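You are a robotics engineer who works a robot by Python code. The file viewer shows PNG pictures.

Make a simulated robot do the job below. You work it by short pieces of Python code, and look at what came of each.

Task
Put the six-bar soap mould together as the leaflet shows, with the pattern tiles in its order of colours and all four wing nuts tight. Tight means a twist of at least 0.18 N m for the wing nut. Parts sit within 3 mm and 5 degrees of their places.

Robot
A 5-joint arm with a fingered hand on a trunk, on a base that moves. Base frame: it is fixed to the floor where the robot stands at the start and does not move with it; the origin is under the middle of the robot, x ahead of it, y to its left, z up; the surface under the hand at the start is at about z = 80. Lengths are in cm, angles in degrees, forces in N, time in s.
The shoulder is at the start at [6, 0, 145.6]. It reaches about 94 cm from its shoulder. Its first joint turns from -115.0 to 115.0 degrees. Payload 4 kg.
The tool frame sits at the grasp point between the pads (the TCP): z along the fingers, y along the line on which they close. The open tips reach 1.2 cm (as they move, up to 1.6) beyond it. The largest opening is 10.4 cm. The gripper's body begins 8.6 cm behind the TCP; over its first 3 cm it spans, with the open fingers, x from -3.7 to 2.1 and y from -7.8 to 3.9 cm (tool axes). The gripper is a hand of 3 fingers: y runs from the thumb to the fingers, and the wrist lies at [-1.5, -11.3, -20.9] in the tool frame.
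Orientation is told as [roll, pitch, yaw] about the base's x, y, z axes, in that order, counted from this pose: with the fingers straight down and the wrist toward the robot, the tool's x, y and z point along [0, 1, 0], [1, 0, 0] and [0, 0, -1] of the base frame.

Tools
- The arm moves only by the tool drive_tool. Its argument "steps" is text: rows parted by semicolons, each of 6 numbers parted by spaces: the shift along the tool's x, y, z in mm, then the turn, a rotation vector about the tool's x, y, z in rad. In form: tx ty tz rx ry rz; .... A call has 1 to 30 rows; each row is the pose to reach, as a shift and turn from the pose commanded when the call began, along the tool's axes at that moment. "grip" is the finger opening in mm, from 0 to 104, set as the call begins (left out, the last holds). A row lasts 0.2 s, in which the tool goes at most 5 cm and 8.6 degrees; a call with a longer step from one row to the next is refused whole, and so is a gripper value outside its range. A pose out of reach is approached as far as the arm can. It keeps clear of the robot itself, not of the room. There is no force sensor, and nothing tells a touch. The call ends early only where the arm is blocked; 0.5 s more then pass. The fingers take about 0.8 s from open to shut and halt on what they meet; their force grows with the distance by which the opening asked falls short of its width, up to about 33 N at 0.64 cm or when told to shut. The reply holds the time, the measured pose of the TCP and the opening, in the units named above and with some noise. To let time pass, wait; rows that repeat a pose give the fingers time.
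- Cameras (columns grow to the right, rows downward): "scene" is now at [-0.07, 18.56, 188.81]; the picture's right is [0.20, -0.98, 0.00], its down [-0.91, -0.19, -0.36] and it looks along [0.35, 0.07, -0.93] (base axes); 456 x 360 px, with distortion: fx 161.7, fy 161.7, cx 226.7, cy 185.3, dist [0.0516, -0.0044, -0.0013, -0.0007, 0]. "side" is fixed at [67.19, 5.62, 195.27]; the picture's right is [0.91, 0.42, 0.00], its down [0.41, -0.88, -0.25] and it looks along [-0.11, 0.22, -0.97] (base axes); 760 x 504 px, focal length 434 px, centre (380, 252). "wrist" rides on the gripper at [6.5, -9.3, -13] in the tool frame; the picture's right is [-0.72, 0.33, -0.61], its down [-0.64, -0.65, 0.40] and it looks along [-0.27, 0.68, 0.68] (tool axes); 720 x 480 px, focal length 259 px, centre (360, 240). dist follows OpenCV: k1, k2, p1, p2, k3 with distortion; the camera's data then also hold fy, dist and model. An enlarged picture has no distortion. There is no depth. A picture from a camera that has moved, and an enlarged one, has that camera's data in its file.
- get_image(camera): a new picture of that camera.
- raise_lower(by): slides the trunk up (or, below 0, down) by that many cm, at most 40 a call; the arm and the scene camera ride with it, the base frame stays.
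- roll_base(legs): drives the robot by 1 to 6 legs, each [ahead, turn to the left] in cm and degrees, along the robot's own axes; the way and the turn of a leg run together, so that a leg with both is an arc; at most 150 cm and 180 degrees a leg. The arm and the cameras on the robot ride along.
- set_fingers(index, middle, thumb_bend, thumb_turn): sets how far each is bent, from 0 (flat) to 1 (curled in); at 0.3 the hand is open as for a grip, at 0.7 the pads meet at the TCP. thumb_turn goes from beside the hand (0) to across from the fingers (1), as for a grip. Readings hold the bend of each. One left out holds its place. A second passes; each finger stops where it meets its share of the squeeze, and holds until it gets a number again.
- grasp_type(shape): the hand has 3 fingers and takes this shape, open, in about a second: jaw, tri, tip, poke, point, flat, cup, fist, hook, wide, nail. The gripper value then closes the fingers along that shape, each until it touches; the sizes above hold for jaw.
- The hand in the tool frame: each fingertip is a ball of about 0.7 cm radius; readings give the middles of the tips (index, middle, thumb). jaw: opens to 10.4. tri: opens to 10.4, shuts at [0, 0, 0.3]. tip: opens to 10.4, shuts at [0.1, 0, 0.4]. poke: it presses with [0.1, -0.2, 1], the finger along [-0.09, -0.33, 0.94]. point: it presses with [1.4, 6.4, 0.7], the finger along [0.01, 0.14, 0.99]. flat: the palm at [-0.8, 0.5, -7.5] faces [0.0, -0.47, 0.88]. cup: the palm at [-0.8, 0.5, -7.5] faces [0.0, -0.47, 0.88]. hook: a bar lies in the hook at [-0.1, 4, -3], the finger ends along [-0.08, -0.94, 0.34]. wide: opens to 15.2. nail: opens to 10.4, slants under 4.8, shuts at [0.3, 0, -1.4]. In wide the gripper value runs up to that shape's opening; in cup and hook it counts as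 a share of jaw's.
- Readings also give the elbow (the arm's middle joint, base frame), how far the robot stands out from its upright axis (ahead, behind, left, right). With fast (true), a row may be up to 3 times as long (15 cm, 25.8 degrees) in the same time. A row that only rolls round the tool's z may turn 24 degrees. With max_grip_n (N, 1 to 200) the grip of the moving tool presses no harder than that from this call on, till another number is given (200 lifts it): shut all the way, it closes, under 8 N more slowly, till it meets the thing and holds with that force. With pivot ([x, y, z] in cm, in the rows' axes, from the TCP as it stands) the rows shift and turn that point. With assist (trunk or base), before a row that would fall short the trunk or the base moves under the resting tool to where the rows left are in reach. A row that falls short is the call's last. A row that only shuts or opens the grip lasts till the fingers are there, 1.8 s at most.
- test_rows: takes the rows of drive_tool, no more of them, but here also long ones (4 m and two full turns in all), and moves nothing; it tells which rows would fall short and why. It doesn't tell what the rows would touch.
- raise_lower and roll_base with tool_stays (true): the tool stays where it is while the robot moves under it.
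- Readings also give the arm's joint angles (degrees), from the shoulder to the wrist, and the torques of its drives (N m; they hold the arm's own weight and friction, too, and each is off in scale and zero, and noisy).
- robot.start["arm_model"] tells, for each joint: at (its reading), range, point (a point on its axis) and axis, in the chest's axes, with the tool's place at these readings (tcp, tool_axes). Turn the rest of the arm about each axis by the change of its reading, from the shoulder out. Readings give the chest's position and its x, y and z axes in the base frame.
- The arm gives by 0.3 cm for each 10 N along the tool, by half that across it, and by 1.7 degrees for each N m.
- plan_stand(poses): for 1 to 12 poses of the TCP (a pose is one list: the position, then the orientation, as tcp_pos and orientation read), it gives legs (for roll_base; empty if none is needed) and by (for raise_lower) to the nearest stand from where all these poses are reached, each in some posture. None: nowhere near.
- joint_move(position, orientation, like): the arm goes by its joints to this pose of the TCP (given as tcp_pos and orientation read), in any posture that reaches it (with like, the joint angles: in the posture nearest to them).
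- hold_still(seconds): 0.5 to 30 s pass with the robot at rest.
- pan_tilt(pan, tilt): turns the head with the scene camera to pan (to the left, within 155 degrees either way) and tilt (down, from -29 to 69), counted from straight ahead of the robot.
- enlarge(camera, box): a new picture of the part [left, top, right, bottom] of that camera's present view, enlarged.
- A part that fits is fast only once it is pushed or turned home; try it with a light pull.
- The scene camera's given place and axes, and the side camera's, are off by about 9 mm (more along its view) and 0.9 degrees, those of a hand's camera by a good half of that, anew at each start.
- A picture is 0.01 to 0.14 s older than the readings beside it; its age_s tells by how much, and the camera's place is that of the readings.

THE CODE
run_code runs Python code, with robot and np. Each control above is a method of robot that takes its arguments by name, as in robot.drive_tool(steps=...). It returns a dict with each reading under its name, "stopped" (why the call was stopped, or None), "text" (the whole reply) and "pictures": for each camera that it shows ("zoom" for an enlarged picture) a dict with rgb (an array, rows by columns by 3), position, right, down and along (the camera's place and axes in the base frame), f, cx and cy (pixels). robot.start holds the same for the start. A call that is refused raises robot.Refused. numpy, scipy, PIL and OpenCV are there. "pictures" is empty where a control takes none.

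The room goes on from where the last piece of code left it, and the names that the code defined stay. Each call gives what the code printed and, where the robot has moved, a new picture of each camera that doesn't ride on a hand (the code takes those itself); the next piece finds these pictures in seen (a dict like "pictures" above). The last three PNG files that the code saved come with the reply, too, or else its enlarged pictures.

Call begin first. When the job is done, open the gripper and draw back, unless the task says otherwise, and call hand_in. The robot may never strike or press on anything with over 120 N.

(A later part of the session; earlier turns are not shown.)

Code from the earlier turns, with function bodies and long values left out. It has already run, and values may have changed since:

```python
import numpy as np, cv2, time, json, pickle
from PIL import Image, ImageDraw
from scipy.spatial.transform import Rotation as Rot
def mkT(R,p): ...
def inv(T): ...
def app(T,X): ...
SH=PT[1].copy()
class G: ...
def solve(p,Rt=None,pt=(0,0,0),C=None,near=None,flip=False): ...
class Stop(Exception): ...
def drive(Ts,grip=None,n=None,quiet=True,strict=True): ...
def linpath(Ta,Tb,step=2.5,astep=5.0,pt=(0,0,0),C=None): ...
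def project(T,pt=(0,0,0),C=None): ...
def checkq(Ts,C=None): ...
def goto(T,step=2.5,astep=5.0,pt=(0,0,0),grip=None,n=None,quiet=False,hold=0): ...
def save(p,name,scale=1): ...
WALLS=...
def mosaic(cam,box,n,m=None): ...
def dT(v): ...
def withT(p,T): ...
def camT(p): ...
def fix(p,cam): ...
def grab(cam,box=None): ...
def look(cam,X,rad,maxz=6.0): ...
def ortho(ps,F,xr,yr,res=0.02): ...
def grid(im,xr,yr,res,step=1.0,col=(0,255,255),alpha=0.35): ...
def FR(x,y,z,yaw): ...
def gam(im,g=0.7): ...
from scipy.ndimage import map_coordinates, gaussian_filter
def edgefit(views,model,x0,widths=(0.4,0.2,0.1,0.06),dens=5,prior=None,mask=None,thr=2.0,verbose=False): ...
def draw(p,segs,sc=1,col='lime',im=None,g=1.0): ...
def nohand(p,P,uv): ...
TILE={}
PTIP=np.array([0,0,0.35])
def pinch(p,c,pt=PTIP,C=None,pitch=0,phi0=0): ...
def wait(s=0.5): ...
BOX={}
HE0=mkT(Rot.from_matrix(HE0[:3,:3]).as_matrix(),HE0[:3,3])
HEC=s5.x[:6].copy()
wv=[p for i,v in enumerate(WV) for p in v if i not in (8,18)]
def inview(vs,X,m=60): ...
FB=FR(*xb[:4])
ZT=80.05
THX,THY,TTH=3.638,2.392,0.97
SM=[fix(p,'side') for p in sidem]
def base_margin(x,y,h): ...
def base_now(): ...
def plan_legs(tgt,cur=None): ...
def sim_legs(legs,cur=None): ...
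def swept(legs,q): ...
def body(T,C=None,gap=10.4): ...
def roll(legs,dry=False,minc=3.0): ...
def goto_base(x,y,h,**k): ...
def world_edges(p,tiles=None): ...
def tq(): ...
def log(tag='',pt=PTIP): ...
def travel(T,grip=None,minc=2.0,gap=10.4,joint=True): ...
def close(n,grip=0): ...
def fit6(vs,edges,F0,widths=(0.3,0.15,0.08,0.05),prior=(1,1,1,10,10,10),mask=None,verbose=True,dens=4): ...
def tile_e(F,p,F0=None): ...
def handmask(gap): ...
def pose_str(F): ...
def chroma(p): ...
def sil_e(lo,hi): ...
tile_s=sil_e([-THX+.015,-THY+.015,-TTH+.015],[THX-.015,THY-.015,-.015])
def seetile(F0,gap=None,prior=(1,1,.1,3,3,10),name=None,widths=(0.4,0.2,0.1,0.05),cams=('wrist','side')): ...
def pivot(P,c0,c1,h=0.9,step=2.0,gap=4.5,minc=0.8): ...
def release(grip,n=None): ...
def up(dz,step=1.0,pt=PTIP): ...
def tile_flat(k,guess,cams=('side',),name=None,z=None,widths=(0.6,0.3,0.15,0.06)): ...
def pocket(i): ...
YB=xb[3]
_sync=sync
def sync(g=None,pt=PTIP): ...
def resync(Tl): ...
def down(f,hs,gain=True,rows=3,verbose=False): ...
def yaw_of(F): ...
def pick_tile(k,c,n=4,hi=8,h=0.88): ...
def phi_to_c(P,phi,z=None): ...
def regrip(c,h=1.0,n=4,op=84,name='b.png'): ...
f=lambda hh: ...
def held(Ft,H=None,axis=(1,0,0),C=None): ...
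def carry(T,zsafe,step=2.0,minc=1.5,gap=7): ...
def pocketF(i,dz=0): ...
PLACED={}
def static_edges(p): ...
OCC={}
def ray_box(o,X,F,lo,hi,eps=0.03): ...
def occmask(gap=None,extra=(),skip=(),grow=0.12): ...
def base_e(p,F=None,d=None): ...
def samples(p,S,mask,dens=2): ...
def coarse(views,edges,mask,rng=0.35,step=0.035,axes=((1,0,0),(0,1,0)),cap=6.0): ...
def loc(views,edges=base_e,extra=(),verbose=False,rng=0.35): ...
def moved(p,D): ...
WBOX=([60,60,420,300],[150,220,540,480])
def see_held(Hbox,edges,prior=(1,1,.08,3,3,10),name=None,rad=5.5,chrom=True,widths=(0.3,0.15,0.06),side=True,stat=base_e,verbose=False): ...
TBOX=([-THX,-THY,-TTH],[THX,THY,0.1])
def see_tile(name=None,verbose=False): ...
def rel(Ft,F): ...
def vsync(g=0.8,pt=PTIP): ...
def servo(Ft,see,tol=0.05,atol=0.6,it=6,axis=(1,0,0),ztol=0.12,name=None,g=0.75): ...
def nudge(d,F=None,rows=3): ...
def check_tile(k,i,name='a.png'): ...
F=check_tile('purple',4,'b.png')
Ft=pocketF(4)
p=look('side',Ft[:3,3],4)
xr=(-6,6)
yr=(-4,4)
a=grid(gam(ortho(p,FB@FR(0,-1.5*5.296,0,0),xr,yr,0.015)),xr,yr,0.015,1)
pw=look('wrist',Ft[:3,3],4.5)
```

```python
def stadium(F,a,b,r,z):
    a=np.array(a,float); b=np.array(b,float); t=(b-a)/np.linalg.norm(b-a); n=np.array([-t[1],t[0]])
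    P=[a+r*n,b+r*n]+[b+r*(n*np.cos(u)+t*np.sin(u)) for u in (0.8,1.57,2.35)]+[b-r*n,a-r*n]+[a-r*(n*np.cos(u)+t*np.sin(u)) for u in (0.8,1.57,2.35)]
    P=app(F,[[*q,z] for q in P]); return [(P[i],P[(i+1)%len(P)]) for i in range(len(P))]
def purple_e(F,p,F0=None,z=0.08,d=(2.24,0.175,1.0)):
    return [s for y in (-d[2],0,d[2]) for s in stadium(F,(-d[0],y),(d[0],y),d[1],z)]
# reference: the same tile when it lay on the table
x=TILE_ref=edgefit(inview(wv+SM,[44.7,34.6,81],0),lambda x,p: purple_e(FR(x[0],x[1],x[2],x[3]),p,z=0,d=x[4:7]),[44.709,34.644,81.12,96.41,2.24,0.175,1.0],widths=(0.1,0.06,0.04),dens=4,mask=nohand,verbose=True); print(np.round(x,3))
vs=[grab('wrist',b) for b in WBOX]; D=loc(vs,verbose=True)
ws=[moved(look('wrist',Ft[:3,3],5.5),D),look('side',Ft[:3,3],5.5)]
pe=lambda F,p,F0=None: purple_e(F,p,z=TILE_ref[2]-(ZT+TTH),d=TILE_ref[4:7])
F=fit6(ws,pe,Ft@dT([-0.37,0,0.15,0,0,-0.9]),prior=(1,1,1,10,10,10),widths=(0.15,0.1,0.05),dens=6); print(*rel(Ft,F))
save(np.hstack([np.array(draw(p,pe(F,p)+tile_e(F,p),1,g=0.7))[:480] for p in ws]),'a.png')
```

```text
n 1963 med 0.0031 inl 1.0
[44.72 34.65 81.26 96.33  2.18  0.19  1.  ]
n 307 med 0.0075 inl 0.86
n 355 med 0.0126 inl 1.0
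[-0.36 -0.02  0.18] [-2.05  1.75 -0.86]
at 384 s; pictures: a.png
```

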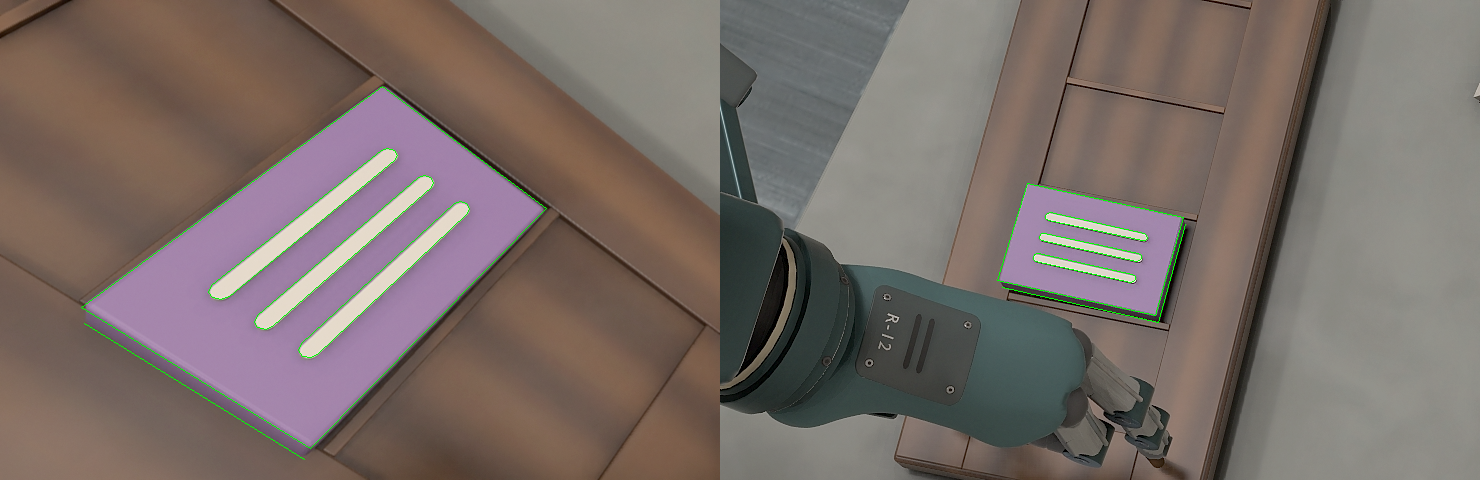

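```python
def see_pattern(F0,pe,verbose=False,name=None,prior=(1,1,.3,2,3,10)):
    vs=[grab('wrist',b) for b in WBOX]; D=loc(vs,extra=[(F0,*TBOX)]); G.Tv=D@G.T
    ws=[moved(look('wrist',F0[:3,3],5.5),D),look('side',F0[:3,3],5.5)]
    m=occmask(skip=list(TILE))
    d=coarse(ws,lambda p: pe(F0,p),m,rng=0.4,step=0.04,cap=15); F0=F0.copy(); F0[:3,3]+=d
    F=fit6(ws,pe,F0,prior=prior,widths=(0.15,0.1,0.05),dens=6,mask=m,verbose=verbose)
    if name: save(np.hstack([np.array(draw(p,pe(F,p)+tile_e(F,p),1,g=0.7))[:480] for p in ws]),name)
    return F
OCC.pop('purple')
fp=lambda dx,h: pinch(app(FB,[dx,-1.5*5.296,h]),YB)
travel(fp(0,6),grip=92); sync()
down(lambda h: fp(0,h),[3,2,1.4,1.0]); log()
F=see_pattern(F,pe); print(*rel(Ft,F), 'tool',app(inv(FB),app(G.Tv,PTIP)))
for dx in np.arange(0.3,1.31,0.125):
    drive([fp(dx,1.0)]*3); F=see_pattern(F,pe,name='a.png'); p_,a_=rel(Ft,F); print(dx,p_,a_,'tool',app(inv(FB),app(G.Tv,PTIP)),tq())
    if p_[0]>-0.07: break
```

```text
pt [30.92 27.2  83.  ] err [-0.04  0.02 -0.04] [ 0.12 -0.05 -0.11] gap 9.32 tq [ -1.44 -13.15  -0.94  -0.49   0.07] tips [ 0.04  5.34  0.36 -0.92 -0.28 -4.6   0.09 -5.38  0.32]
[-0.29 -0.05  0.1 ] [-0.2   1.81 -0.62] tool [ 0.11 -7.95  0.9 ]
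0.3 [-0.29 -0.04  0.1 ] [-0.07  1.8  -0.63] tool [ 0.32 -8.    0.94] [ -1.44 -13.27  -0.63  -0.46   0.13]
0.425 [-0.3  -0.04  0.11] [-0.08  1.83 -0.65] tool [ 0.48 -7.88  0.96] [ -1.33 -12.59  -0.33  -0.52   0.1 ]
0.55 [-0.3  -0.05  0.1 ] [-0.07  1.79 -0.62] tool [ 0.59 -7.95  0.91] [ -1.56 -12.24  -1.05  -0.58   0.04]
0.675 [-0.17 -0.06  0.08] [-0.12  1.65 -0.52] tool [ 0.8  -7.92  0.84] [ -1.46 -12.76  -1.11  -0.48   0.04]
0.8 [ 0.05 -0.09 -0.05] [-0.03 -0.78  0.08] tool [ 0.94 -7.97  0.96] [ -1.75 -12.73  -0.82  -0.41   0.12]
at 393 s; pictures: scene, side, a.png
```

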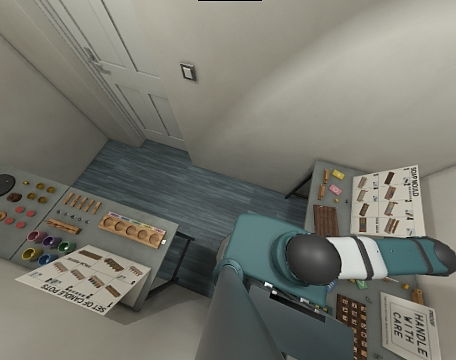

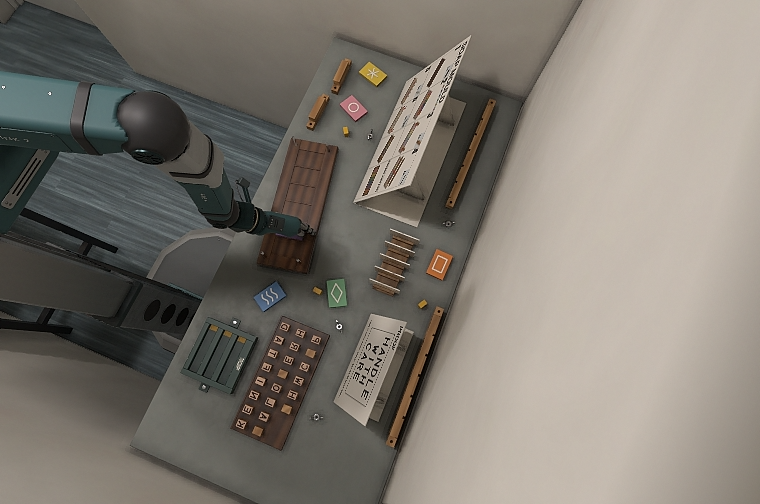

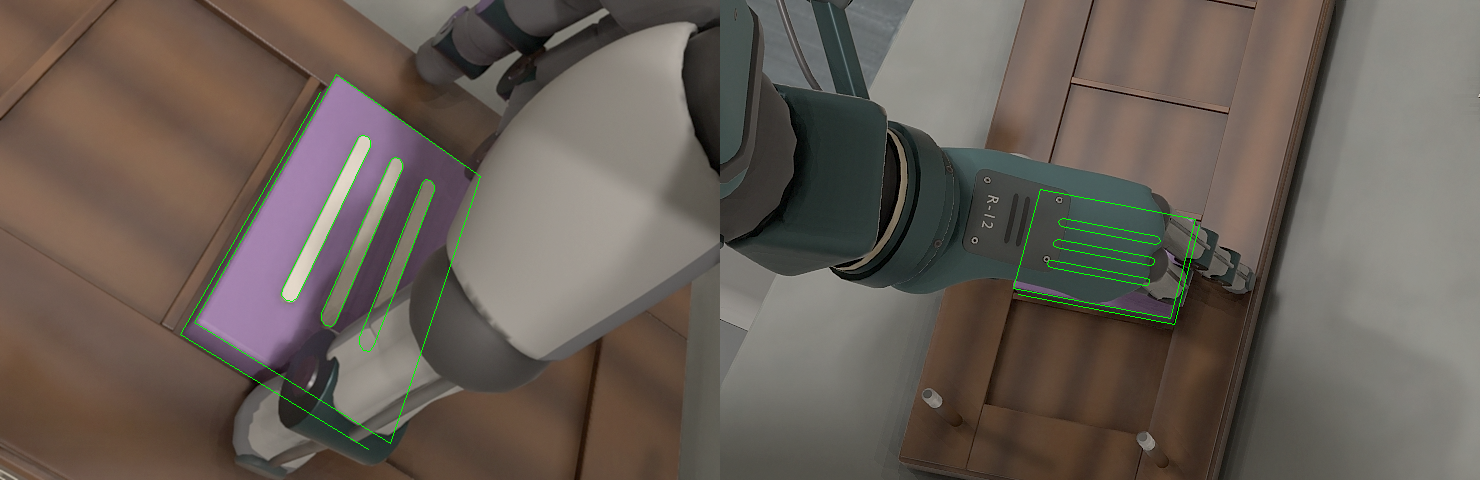

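```python
drive([fp(0.3,1.05)]*2); up(2,0.7); up(7,2)
PZ=0.21; PAT={}; ims=[]
def trace(k):
    g=TILE[k]; Ftop=FR(g[0],g[1],ZT+TTH+PZ,g[3]); p=look('side',Ftop[:3,3],4)
    im=ortho(p,Ftop,(-3.2,3.2),(-2.0,2.0),0.01).astype(float); w=im.min(-1); w=gaussian_filter(w,1.5)
    bg=np.median(w); hi=np.percentile(w,95); a=(w-bg)/(hi-bg); a=np.minimum(a,a[::-1,::-1])
    cs,_=cv2.findContours((a>0.45).astype(np.uint8),cv2.RETR_LIST,cv2.CHAIN_APPROX_NONE); S=[]
    vis=im.astype(np.uint8).copy()
    for c_ in cs:
        if len(c_)<100: continue
        c_=cv2.approxPolyDP(c_,1.8,True); cv2.polylines(vis,[c_],True,(255,0,0)); c_=c_[:,0]+0.5
        P=np.c_[3.2-c_[:,1]*0.01,2.0-c_[:,0]*0.01,np.full(len(c_),PZ)]; S+=[(P[i],P[(i+1)%len(P)]) for i in range(len(P))]
    PAT[k]=np.array(S); ims.append(vis); print(k,len(S))
for k in ('pink','yellow','green','blue','orange'): trace(k)
PAT['purple']=np.array(purple_e(np.eye(4),None,z=PZ,d=TILE_ref[4:7]))
def pat(k): return lambda F,p,F0=None: list(app(F,PAT[k].reshape(-1,3)).reshape(-1,2,3))
save(np.hstack(ims),'b.png',0.7)
F=see_pattern(pocketF(4),pat('purple'),name='a.png',verbose=True,prior=(1,1,.3,3,3,10)); print(*rel(pocketF(4),F))
TILE['purple']=np.array([*F[:3,3],yaw_of(F)]); OCC['purple']=(F,*TBOX); PLACED['purple']=F
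```

```text
pink 54
yellow 52
green 28
blue 94
orange 22
n 331 med 0.0108 inl 0.99
[-0.01 -0.07  0.09] [ 0.52 -0.42 -0.06]
at 396 s; pictures: scene, side, b.png, a.png
```

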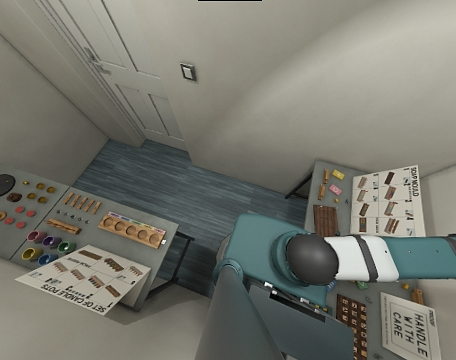

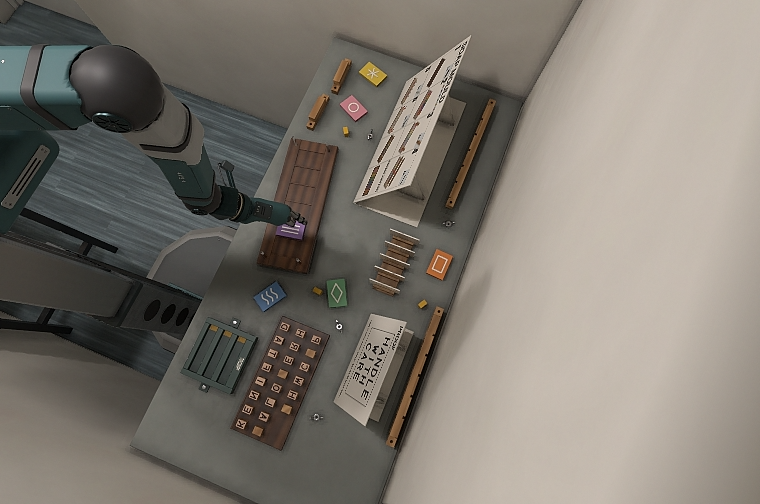

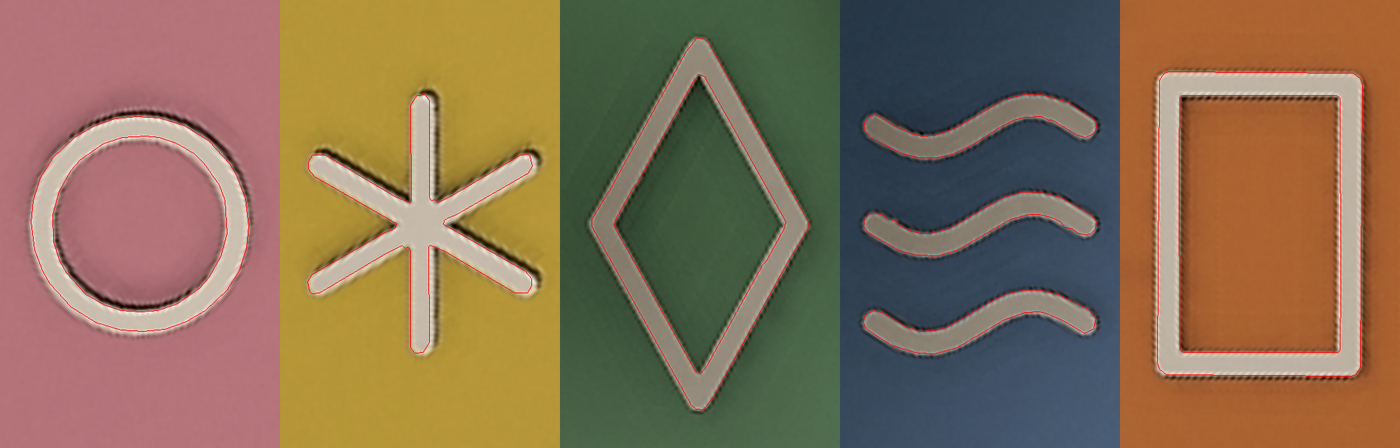

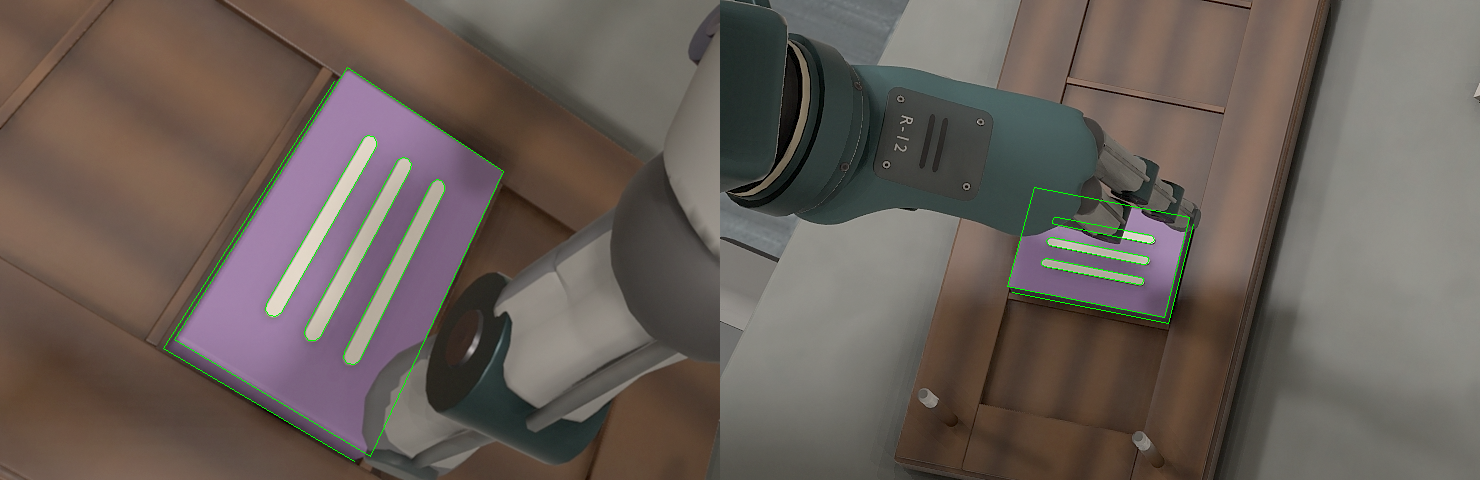

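```python
PD=0.18
travel(solve([30,32,100]))
ms=[fix(p,'side') for p in mosaic('side',[200,240,360,400],2,3)]
xr=(15,62); yr=(-8,26)
save(grid(gam(ortho(ms,FR(0,0,ZT+1,0),xr,yr,0.04)),xr,yr,0.04,2),'a.png')
xr=(60,86); yr=(-16,52)
save(grid(gam(ortho(SM,FR(0,0,ZT,0),xr,yr,0.045),0.6),xr,yr,0.045,2),'b.png')
```

```text
at 397 s; pictures: scene, side, a.png, b.png
```

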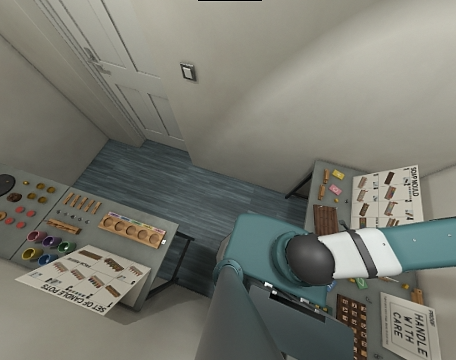

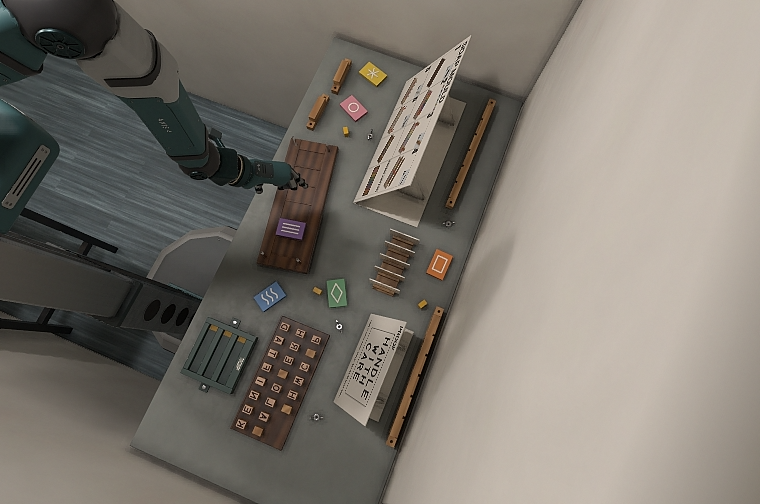

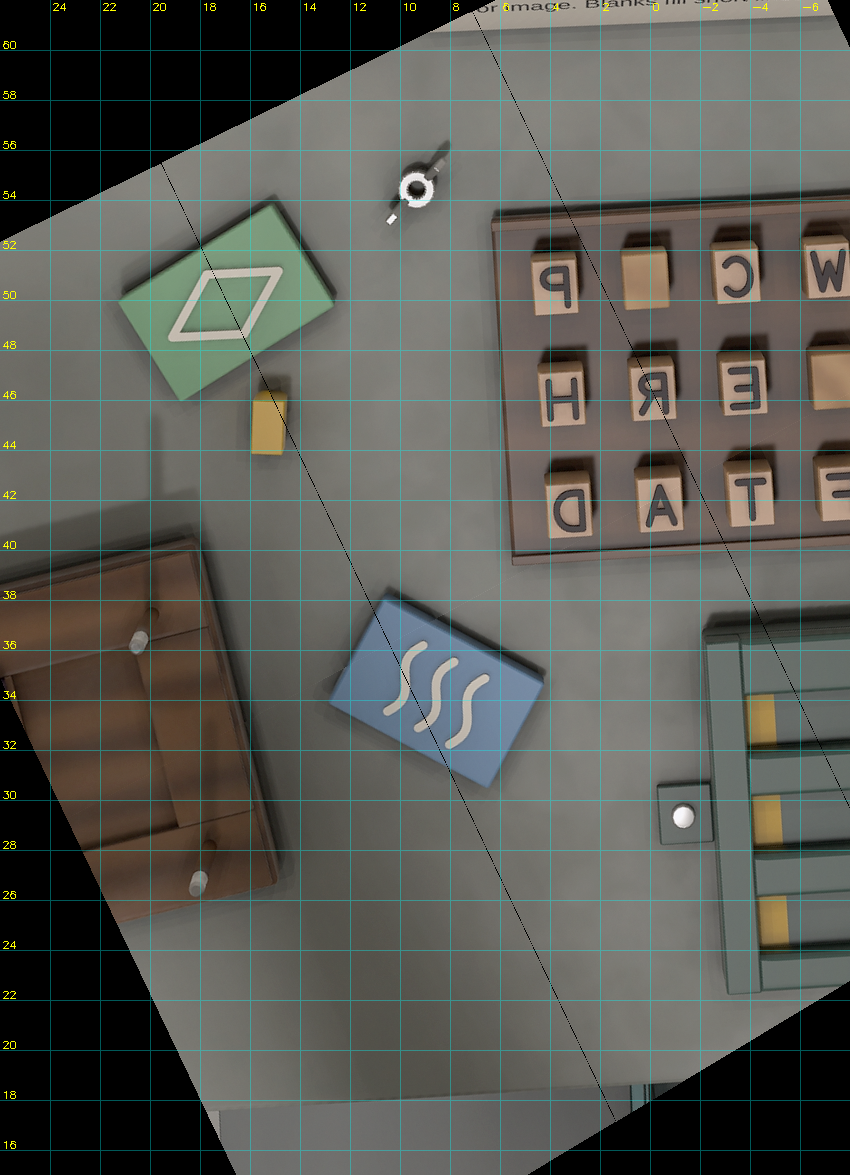

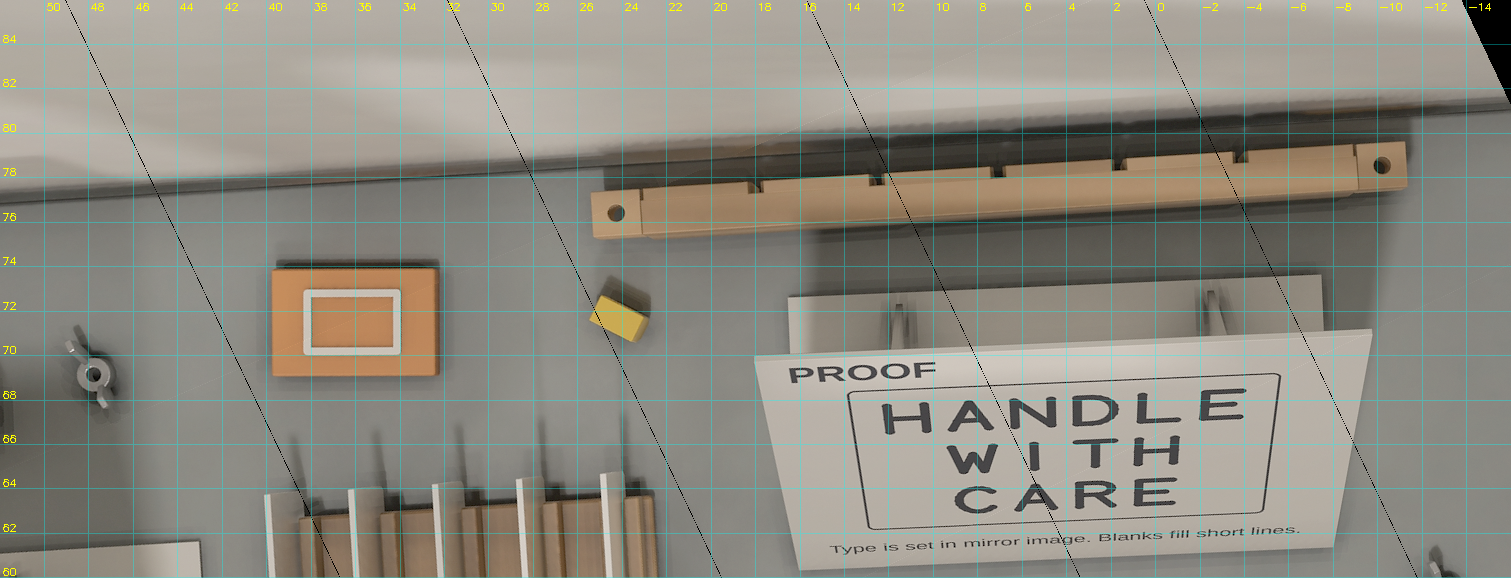

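```python
WALLS['back']=([78.85,26,0],[-0.998,-0.0634,0])
BOX['type']=(FR(47.5,-10,ZT,3.5),[-7,-16,0],[7,16,3.4]); BOX['chase']=(FR(30,-11,ZT,3.5),[-7.2,-8.6,0],[7.2,8.6,3]); BOX['chasepin']=(FR(29.5,-1.3,ZT,3.5),[-1.2,-1.2,0],[1.2,1.2,5])
BOX['y2']=(FR(45.3,15.25,ZT,0),[-1.2,-.7,0],[1.2,.7,1.8]); BOX['y3']=(FR(71.6,24,ZT,-25),[-.7,-1.2,0],[.7,1.2,1.8])
lib12=r'''
def tool_at(P,hz):
    """same lean as now, pinch point at P, height hz"""
    return solve([P[0],P[1],hz],G.Tc[:3,:3],PTIP)
def cline(T=None):
    T=G.Tc if T is None else T; return float(np.degrees(np.arctan2(T[1,1],T[0,1])))
def lift_tile(name='a.png'):
    up(2,0.5); F=seetile(G.T@G.H,name=name,prior=(1,1,.1,10,10,10)); print('lifted',pose_str(F),'gap',G.r['finger_gap']); G.H=inv(G.T)@F
    if abs(F[2,3]-(ZT+TTH+2))>0.6: raise Stop('tile not lifted')
def to_carry(z=99,r=36):
    s=app(G.C,SH); p=app(G.Tc,PTIP); d=p[:2]-s[:2]; d=d/np.linalg.norm(d)
    carry(tool_at(s[:2]+d*r,z),z)
def set_down(P,h=0.9):
    carry(tool_at(P,ZT+h),ZT+9); sync()
    down(lambda hh: tool_at(P,ZT+hh),[6,4,2.5,1.6]); down(lambda hh: tool_at(P,ZT+hh),[1.15,h],gain=False); G.P=np.array(P,float); G.c=cline(); log('down')
def let_go(op):
    release(op); up(2.4,0.8); up(7,2.4)
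STAGE=(46.5,30.0)
'''
exec(lib12)
pick_tile('blue',TILE['blue'][3]-90)
lift_tile()
to_carry()
roll([[20,0]])
set_down(STAGE)
pivot(G.P,G.c,-42)
F=seetile(FR(*G.P,ZT+TTH,48),name='b.png',prior=(1,1,.1,5,5,10)); print(pose_str(F))
```

```text
phi 20.8 {'type': 0.2, 'table': -0.2}
Traceback (most recent call last):
  File "code56", line 24, in <module>
    pick_tile('blue',TILE['blue'][3]-90)
    ~~~~~~~~~^^^^^^^^^^^^^^^^^^^^^^^^^^^
Stop: pick too tight
at 397 s; pictures: none, as the robot has not moved
```

```python
BOX['type']=(FR(47.5,-10,ZT,3.5),[-7,-16,0],[7,16,1.2]); BOX['letters']=(FR(47.5,-10,ZT,3.5),[-5.7,-15,0],[5.7,14.6,3.8])
pick_tile('blue',TILE['blue'][3]-90)
lift_tile()
to_carry()
roll([[20,0]])
set_down(STAGE)
pivot(G.P,G.c,-42)
F=seetile(FR(*G.P,ZT+TTH,48),name='b.png',prior=(1,1,.1,5,5,10)); print(pose_str(F))
```

```text
phi 20.8 {'type': 0.4, 'letters': 1.5, 'table': -0.2}
at tile pt [34.44  8.48 80.95] err [ 0.18 -0.07 -0.04] [-0.09  0.16 -0.05] gap 6.95 tq [ -1.35 -11.83  -0.78  -0.56   0.06] tips [ 0.03  4.02  0.51 -0.92 -0.33 -4.81  0.01 -4.09  0.33]
closed pt [34.44  8.49 80.95] err [ 0.18 -0.06 -0.04] [-0.09  0.16 -0.05] gap 4.38 tq [ -1.2  -11.71  -0.22  -0.61   0.05] tips [-0.11  3.    0.42 -0.93 -0.34 -5.49 -0.03 -2.91  0.32]
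n 95 med 0.0071 inl 0.92
lifted pos [34.17  8.47 83.  ] rpy [-1.6 -0.8 61.7] gap 4.38
legs [[20, 0]] base margins {'right': np.float64(5.9), 'left': np.float64(32.2), 'table': np.float64(10.1), 't2': np.float64(18.5), 'leg': np.float64(10.1)} q1 96 arm {}
base [-6.77 21.25 92.1 ]
tcp [28.78 27.98 99.4 ] ori [ 20.6  -0.3 -29. ] err [0. 0. 0.] [ 0.  0. -0.] gap 4.38 q [ 96.3  72.8 132.4 -67.   31.8] cz 145.57
down pt [46.63 30.05 80.93] err [ 0.13  0.05 -0.02] [-0.04  0.02 -0.12] gap 4.47 tq [ -1.06 -14.26  -2.26  -0.61   0.01] tips [-0.11  3.    0.42 -0.93 -0.34 -5.49  0.02 -2.99  0.43]
phi 40.6 {} pt [46.47 30.05 81.02] err [-0.03  0.05  0.07] [-0.02  0.02 -0.1 ] gap 4.48 tq [ -1.23 -12.72  -2.19  -0.72   0.11] tips [-0.11  3.    0.42 -0.93 -0.34 -5.49  0.02 -2.99  0.43]
n 99 med 0.0079 inl 0.79
pos [46.5  29.96 81.14] rpy [-0.8 -0.5 48.1]
at 424 s; pictures: scene, side, a.png, b.png
```

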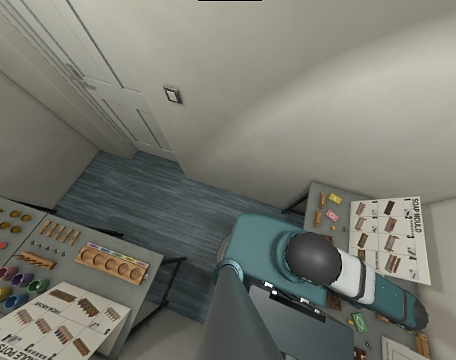

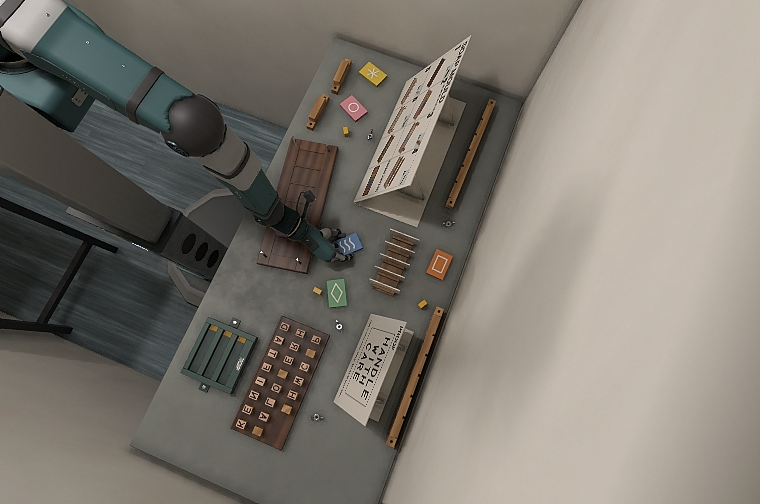

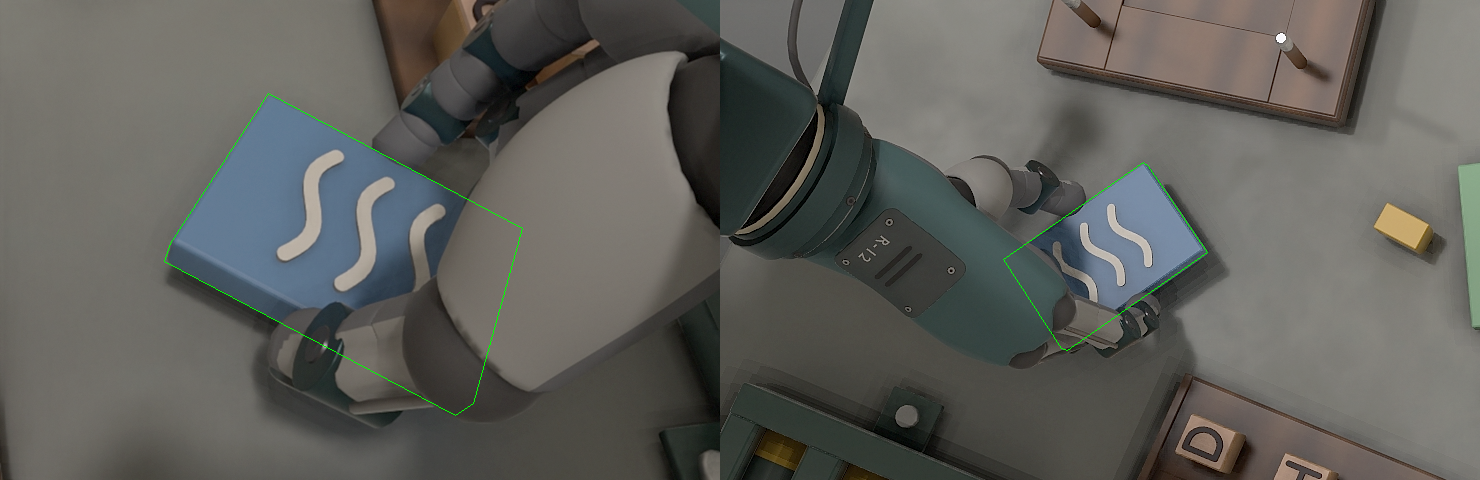

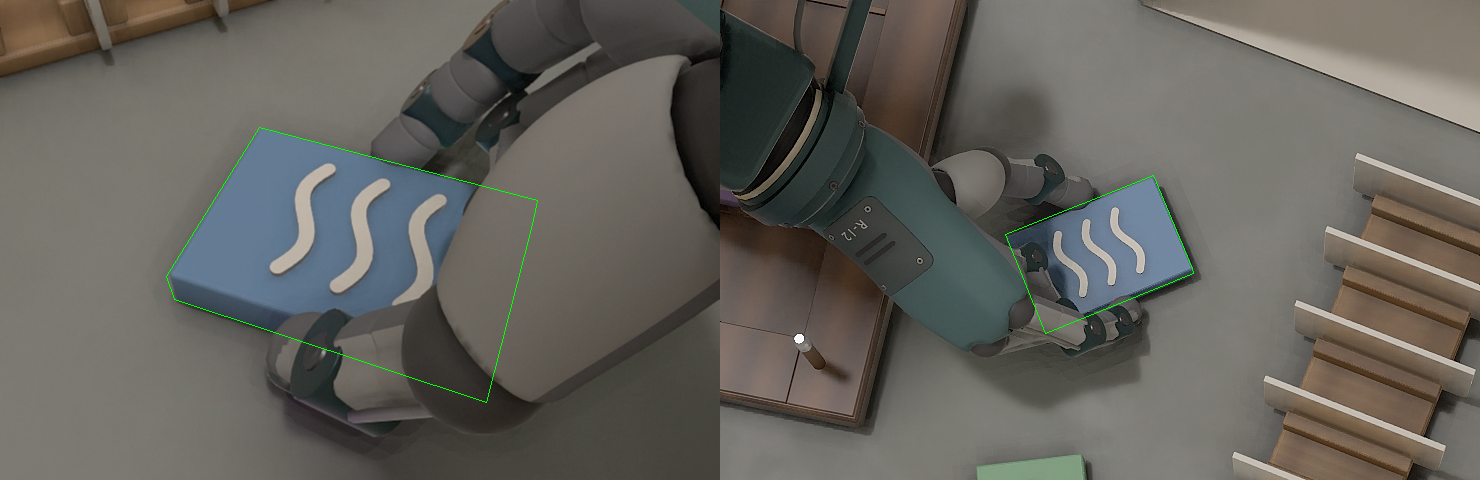

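```python
def both_e(k):
    pe=pat(k)
    return pe
def see_tile_k(k,name=None,verbose=False):
    F0=G.T@G.H; vs=[grab('wrist',b) for b in WBOX]
    D=loc(vs,extra=[(F0,*TBOX)],verbose=verbose); G.Tv=D@G.T; F0=D@F0
    ws=[moved(look('wrist',F0[:3,3],5.5),D),look('side',F0[:3,3],5.5)]
    vs=ws+[chroma(p) for p in ws]
    for p in vs[2:]: p['sil']=True
    pe=pat(k); e=lambda F,p,F0=None: tile_s(F,p,F0) if p.get('sil') else pe(F,p)
    F=fit6(vs,e,F0,mask=occmask(),prior=(1,1,.1,3,3,10),widths=(0.2,0.1,0.05),verbose=verbose,dens=5)
    G.H=inv(G.Tv)@F
    if name: save(np.hstack([np.array(draw(p,base_e(p),col='cyan',im=draw(p,tile_s(F,p)+pe(F,p),1,g=0.7)))[:480] for p in ws]),name)
    return F
def long_pick(k,i,C=None):
    g=TILE[k]; s=app(G.C,SH); az=np.degrees(np.arctan2(g[1]-s[1],g[0]-s[0])); c=az+((g[3]-az+90)%180-90); TILE[k][3]=c
    pick_tile(k,c)
    pinch(pocket(i)+[0,0,0.8],YB,C=C); c1=phi_to_c(G.P,G.phi)
    pinch([*G.P,ZT+1],G.c); pivot(G.P,G.c,c1,gap=7); regrip(c1,h=0.95)
def hover(k,i):
    T=held(pocketF(i,1.5)); print('lean',G.lean)
    carry(T,88.5); sync()
    for dz in (3.5,2.2,1.4):
        goto(held(pocketF(i,dz)),pt=PTIP,step=1.5,quiet=True,hold=2); sync()
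    see=lambda n=None: see_tile_k(k,n)
    servo(pocketF(i,1.2),see,tol=0.12,atol=1.2,ztol=0.3,it=3)
    goto(held(pocketF(i,0.5)),pt=PTIP,step=0.5,quiet=True,hold=2)
    return servo(pocketF(i,0.5),see,name='a.png',ztol=0.15)
let_go(64); travel(solve([32,32,100]))
tile_flat('blue',[46.5,29.96,48.1])
roll([[-20,0]])
long_pick('blue',3)
print(hover('blue',3))
```

```text
n 69 med 0.0192 inl 0.61
blue [46.52 29.9  81.02 48.88]
legs [[-20, 0]] base margins {'right': np.float64(6.0), 'left': np.float64(32.1), 'table': np.float64(9.7), 't2': np.float64(18.8), 'leg': np.float64(10.0)} q1 87 arm {}
base [-6.39  2.08 92.3 ]
tcp [ 32.9   12.85 100.16] ori [ 0.  -0.3  4.9] err [0. 0. 0.] [ 0. -0. -0.] gap 6.61 q [ 87.4  65.2 127.5 -50.1   0. ] cz 145.64
phi -21.2 {'table': -0.1}
at tile pt [46.47 29.9  80.98] err [-0.05 -0.01  0.05] [ 0.09 -0.05  0.02] gap 8.93 tq [ -1.27 -14.37  -3.03  -0.5    0.07] tips [-0.02  5.23  0.4  -0.85 -0.4  -4.69 -0.04 -5.31  0.28]
closed pt [46.49 29.9  80.99] err [-0.03 -0.01  0.06] [ 0.09 -0.05  0.02] gap 6.82 tq [ -1.39 -14.69  -2.78  -0.41   0.11] tips [-0.06  4.31  0.48 -0.92 -0.35 -5.54 -0.02 -4.15  0.19]
phi 12.9 {'rack': 2.1} pt [46.47 29.75 80.99] err [-0.05 -0.16  0.04] [-0.12  0.29 -0.02] gap 6.78 tq [ -1.72 -14.16  -3.22  -0.43   0.1 ] tips [-0.06  4.31  0.48 -0.92 -0.35 -5.54 -0.02 -4.15  0.19]
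n 82 med 0.013 inl 0.91
on table pos [46.51 29.63 81.07] rpy [-0.3 -0.6  3.6]
closed pt [46.38 29.61 81.1 ] err [-0.12 -0.02  0.1 ] [ 0.08  0.21 -0.12] gap 6.69 tq [ -1.5  -15.01  -2.82  -0.49   0.13] tips [-0.01  4.09  0.41 -0.94 -0.31 -5.38 -0.03 -4.31  0.27]
n 87 med 0.0026 inl 0.97
n 76 med 0.003 inl 0.97
lifted pos [46.12 29.46 83.25] rpy [0.7 1.  3.9]
H pos [ 0.01 -0.25  0.23] rpy [168.   -1.1  89.4]
lean 1.7660031294750411
  off [0.2  0.15 0.06] [ 1.77 -1.34 -0.5 ]
  off [ 0.24  0.01 -0.12] [ 1.66 -1.22  0.2 ]
  off [ 0.05 -0.01 -0.01] [1.36 0.13 0.09]
  off [ 0.03 -0.22  0.12] [ 1.12 -0.32 -0.26]
  off [ 0.1  -0.02  0.01] [ 1.4  -0.1  -0.16]
  off [-0.03  0.07 -0.01] [ 1.77 -0.03 -0.14]
  off [-0.13  0.04  0.08] [ 1.77 -0.02 -0.19]
  off [-0.43  0.08  0.45] [ 0.41  2.71 -1.41]
  off [-0.01 -0.17 -0.33] [-0.59 -1.73  1.71]
False
at 465 s; pictures: scene, side, b.png, a.png
```

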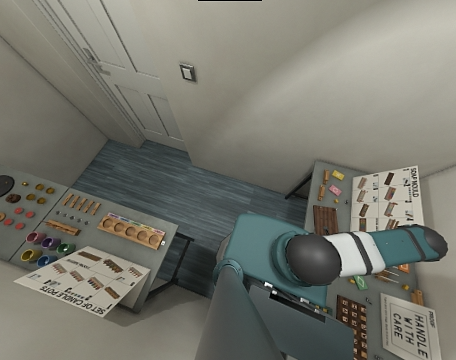

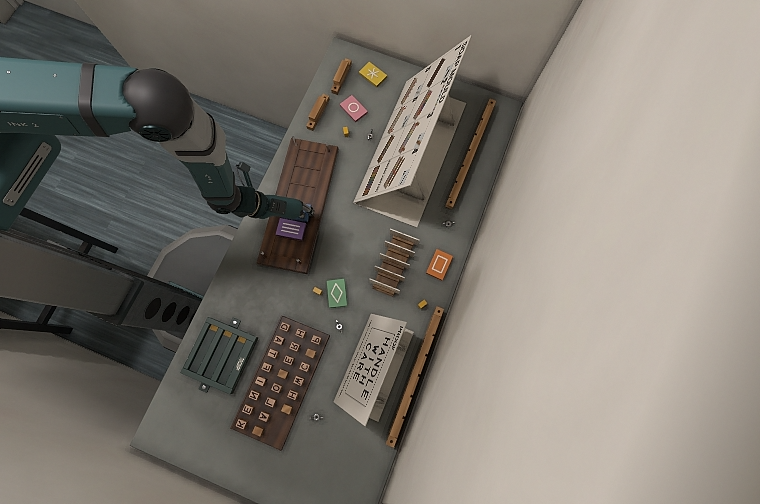

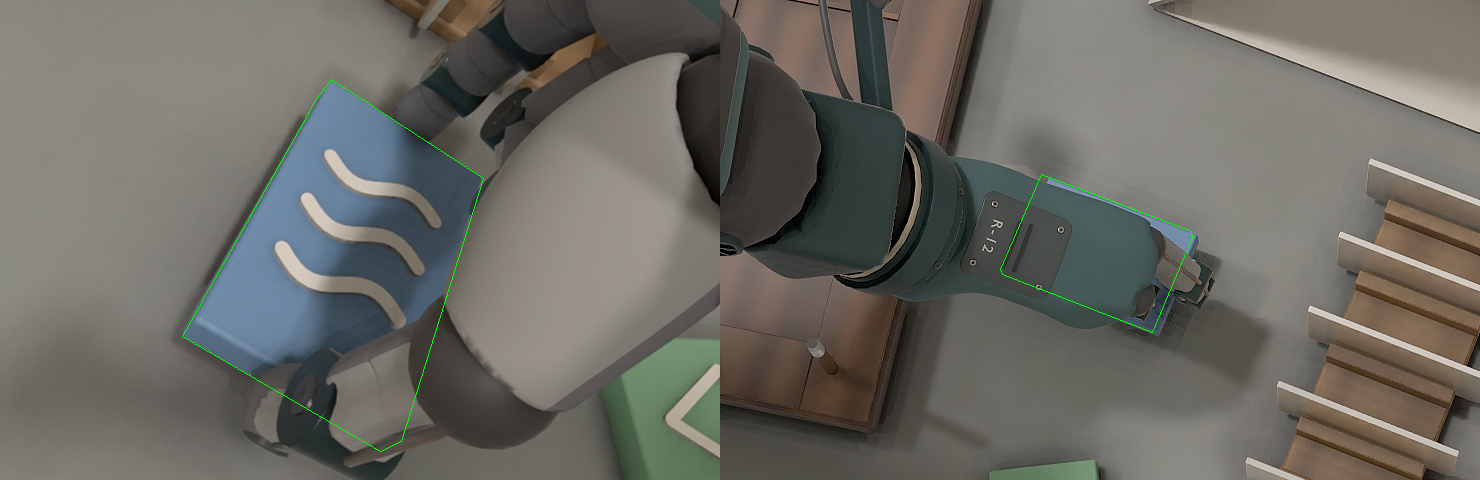

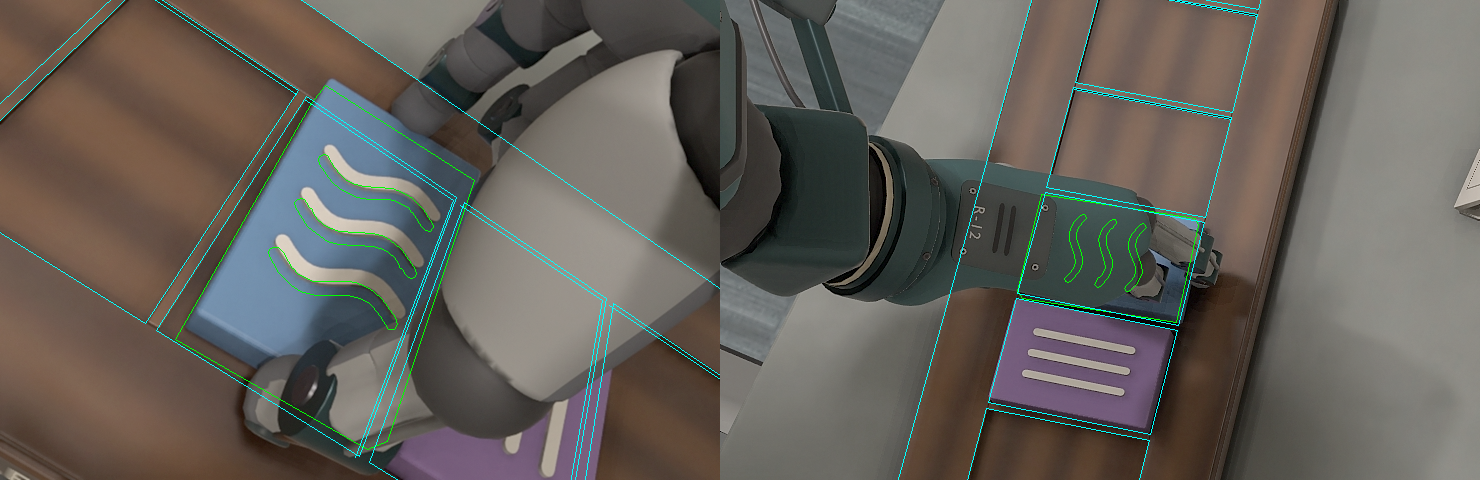

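```python
def wgrabs(boxes):
    vs=[grab('wrist',b) for b in boxes]; T=camT(vs[-1])
    G.Tp=T@inv(HE0@dT(HEC)); G.Tcam=T
    return [withT(p,T) for p in vs]
def wlook(X,rad,D=np.eye(4)): return withT(look('wrist',X,rad),D@G.Tcam)
def see_tile_k(k,name=None,verbose=False,F0=None,prior=(1,1,.1,3,3,10)):
    vs=wgrabs(WBOX); held_=F0 is None
    if held_: F0=G.Tp@G.H
    D=loc(vs,extra=[(F0,*TBOX)],verbose=verbose); G.Tv=D@G.Tp
    if held_: F0=D@F0
    ws=[wlook(F0[:3,3],5.5,D),look('side',F0[:3,3],5.5)]
    vs=ws+[chroma(p) for p in ws]
    for p in vs[2:]: p['sil']=True
    pe=pat(k); e=lambda F,p,F0=None: tile_s(F,p,F0) if p.get('sil') else pe(F,p); m=occmask(skip=(k,))
    F0=F0.copy(); F0[:3,3]+=coarse([vs[0],vs[2]],lambda p:e(F0,p),m,rng=0.6,step=0.04,cap=12)
    F=fit6(vs,e,F0,mask=m,prior=prior,widths=(0.12,0.08,0.05),verbose=verbose,dens=5)
    if held_: G.H=inv(G.Tv)@F
    if name: save(np.hstack([np.array(draw(p,base_e(p),col='cyan',im=draw(p,tile_s(F,p)+pe(F,p),1,g=0.7)))[:480] for p in ws]),name)
    return F
G.H=mkT(Rot.from_euler('xyz',[168,-1.1,89.4],degrees=True).as_matrix(),[0.01,-0.25,0.23])
wait(); log()
F=see_tile_k('blue','a.png',True); print(*rel(pocketF(3),F),pose_str(G.H))
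```

```text
pt [29.92 32.14 83.25] err [-0.23 -0.23  0.06] [-0.04  0.22 -0.19] gap 6.65 tq [ -1.09 -12.46  -0.75  -0.4    0.01] tips [-0.01  4.09  0.41 -0.97 -0.42 -5.52 -0.03 -4.31  0.27]
n 368 med 0.0056 inl 0.95
n 223 med 0.014 inl 0.95
[ 0.31 -0.16  0.23] [-0.65 -2.2   1.66] pos [ 0.04 -0.02  0.51] rpy [167.5   1.2  89.2]
at 465 s; pictures: scene, side, a.png
```

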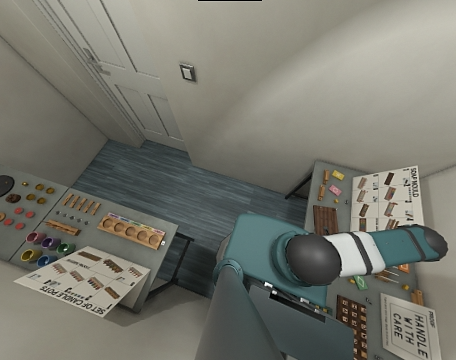

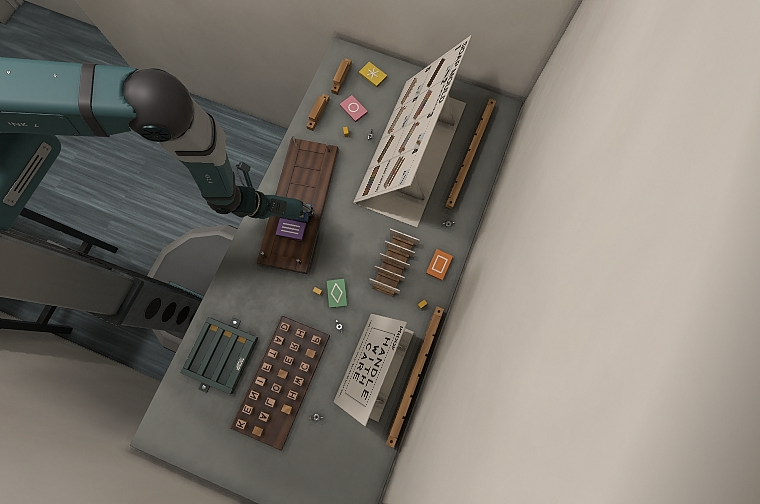

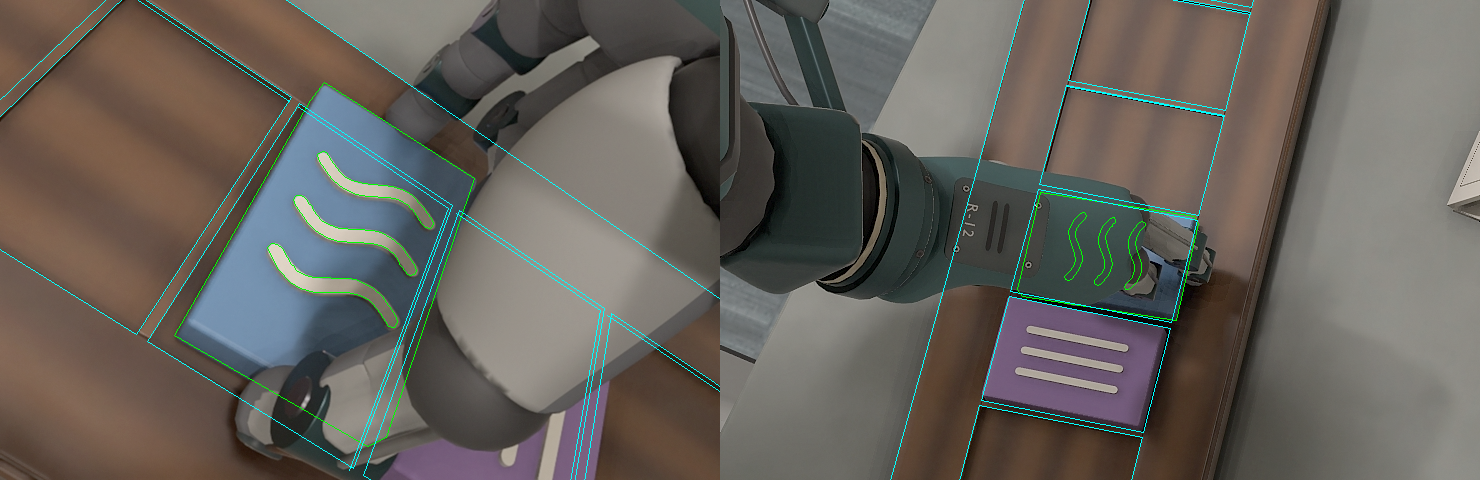

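```python
def tipmid():
    t=np.array(G.r['fingertips']); return (t[0,1]+t[2,1])/2
def see_tile_h(k,name=None,verbose=False):
    vs=wgrabs(WBOX); G.H[1,3]=G.ym; F0=G.Tp@G.H
    D=loc(vs,extra=[(F0,*TBOX)],verbose=verbose); G.Tv=D@G.Tp; F0=D@F0
    ws=[wlook(F0[:3,3],5.5,D),look('side',F0[:3,3],5.5)]
    vs=[ws[0],chroma(ws[0])]; vs[1]['sil']=True
    pe=pat(k); e=lambda F,p,F0=None: tile_s(F,p,F0) if p.get('sil') else pe(F,p); m=occmask(skip=(k,))
    F0[:3,3]+=coarse(vs,lambda p:e(F0,p),m,rng=0.6,step=0.04,cap=12,axes=(F0[:3,1],F0[:3,2]))
    F=fit6(vs,e,F0,mask=m,prior=(0.001,1,1,1,0.15,10),widths=(0.12,0.08,0.05),verbose=verbose,dens=5)
    G.H=inv(G.Tv)@F
    if name: save(np.hstack([np.array(draw(p,base_e(p),col='cyan',im=draw(p,tile_s(F,p)+pe(F,p),1,g=0.7)))[:480] for p in ws]),name)
    return F
G.ym=tipmid(); G.H=mkT(Rot.from_euler('xyz',[168,0,89.4],degrees=True).as_matrix(),[0.01,G.ym,0.37])
see=lambda n=None: see_tile_h('blue',n)
nudge([0,0,0.2])
print(servo(pocketF(3,0.45),see,name='a.png',ztol=0.15,g=0.6)); print(pose_str(G.H))
```

```text
off [ 0.4   0.24 -0.22] [-0.28 -1.31  2.6 ]
  off [-0.14 -0.12  0.07] [ 1.54 -0.3   0.06]
  off [-0.02 -0.01 -0.12] [ 2.23 -0.1  -1.69]
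  off [-0.04 -0.22  0.11] [ 0.2  -0.39  0.86]
  off [-0.03 -0.1   0.02] [ 0.69  0.12 -0.01]
  off [-0.04 -0.    0.  ] [0.76 0.03 0.06]
True
pos [ 0.1  -0.11  0.44] rpy [167.8   0.8  89. ]
at 470 s; pictures: scene, side, a.png
```

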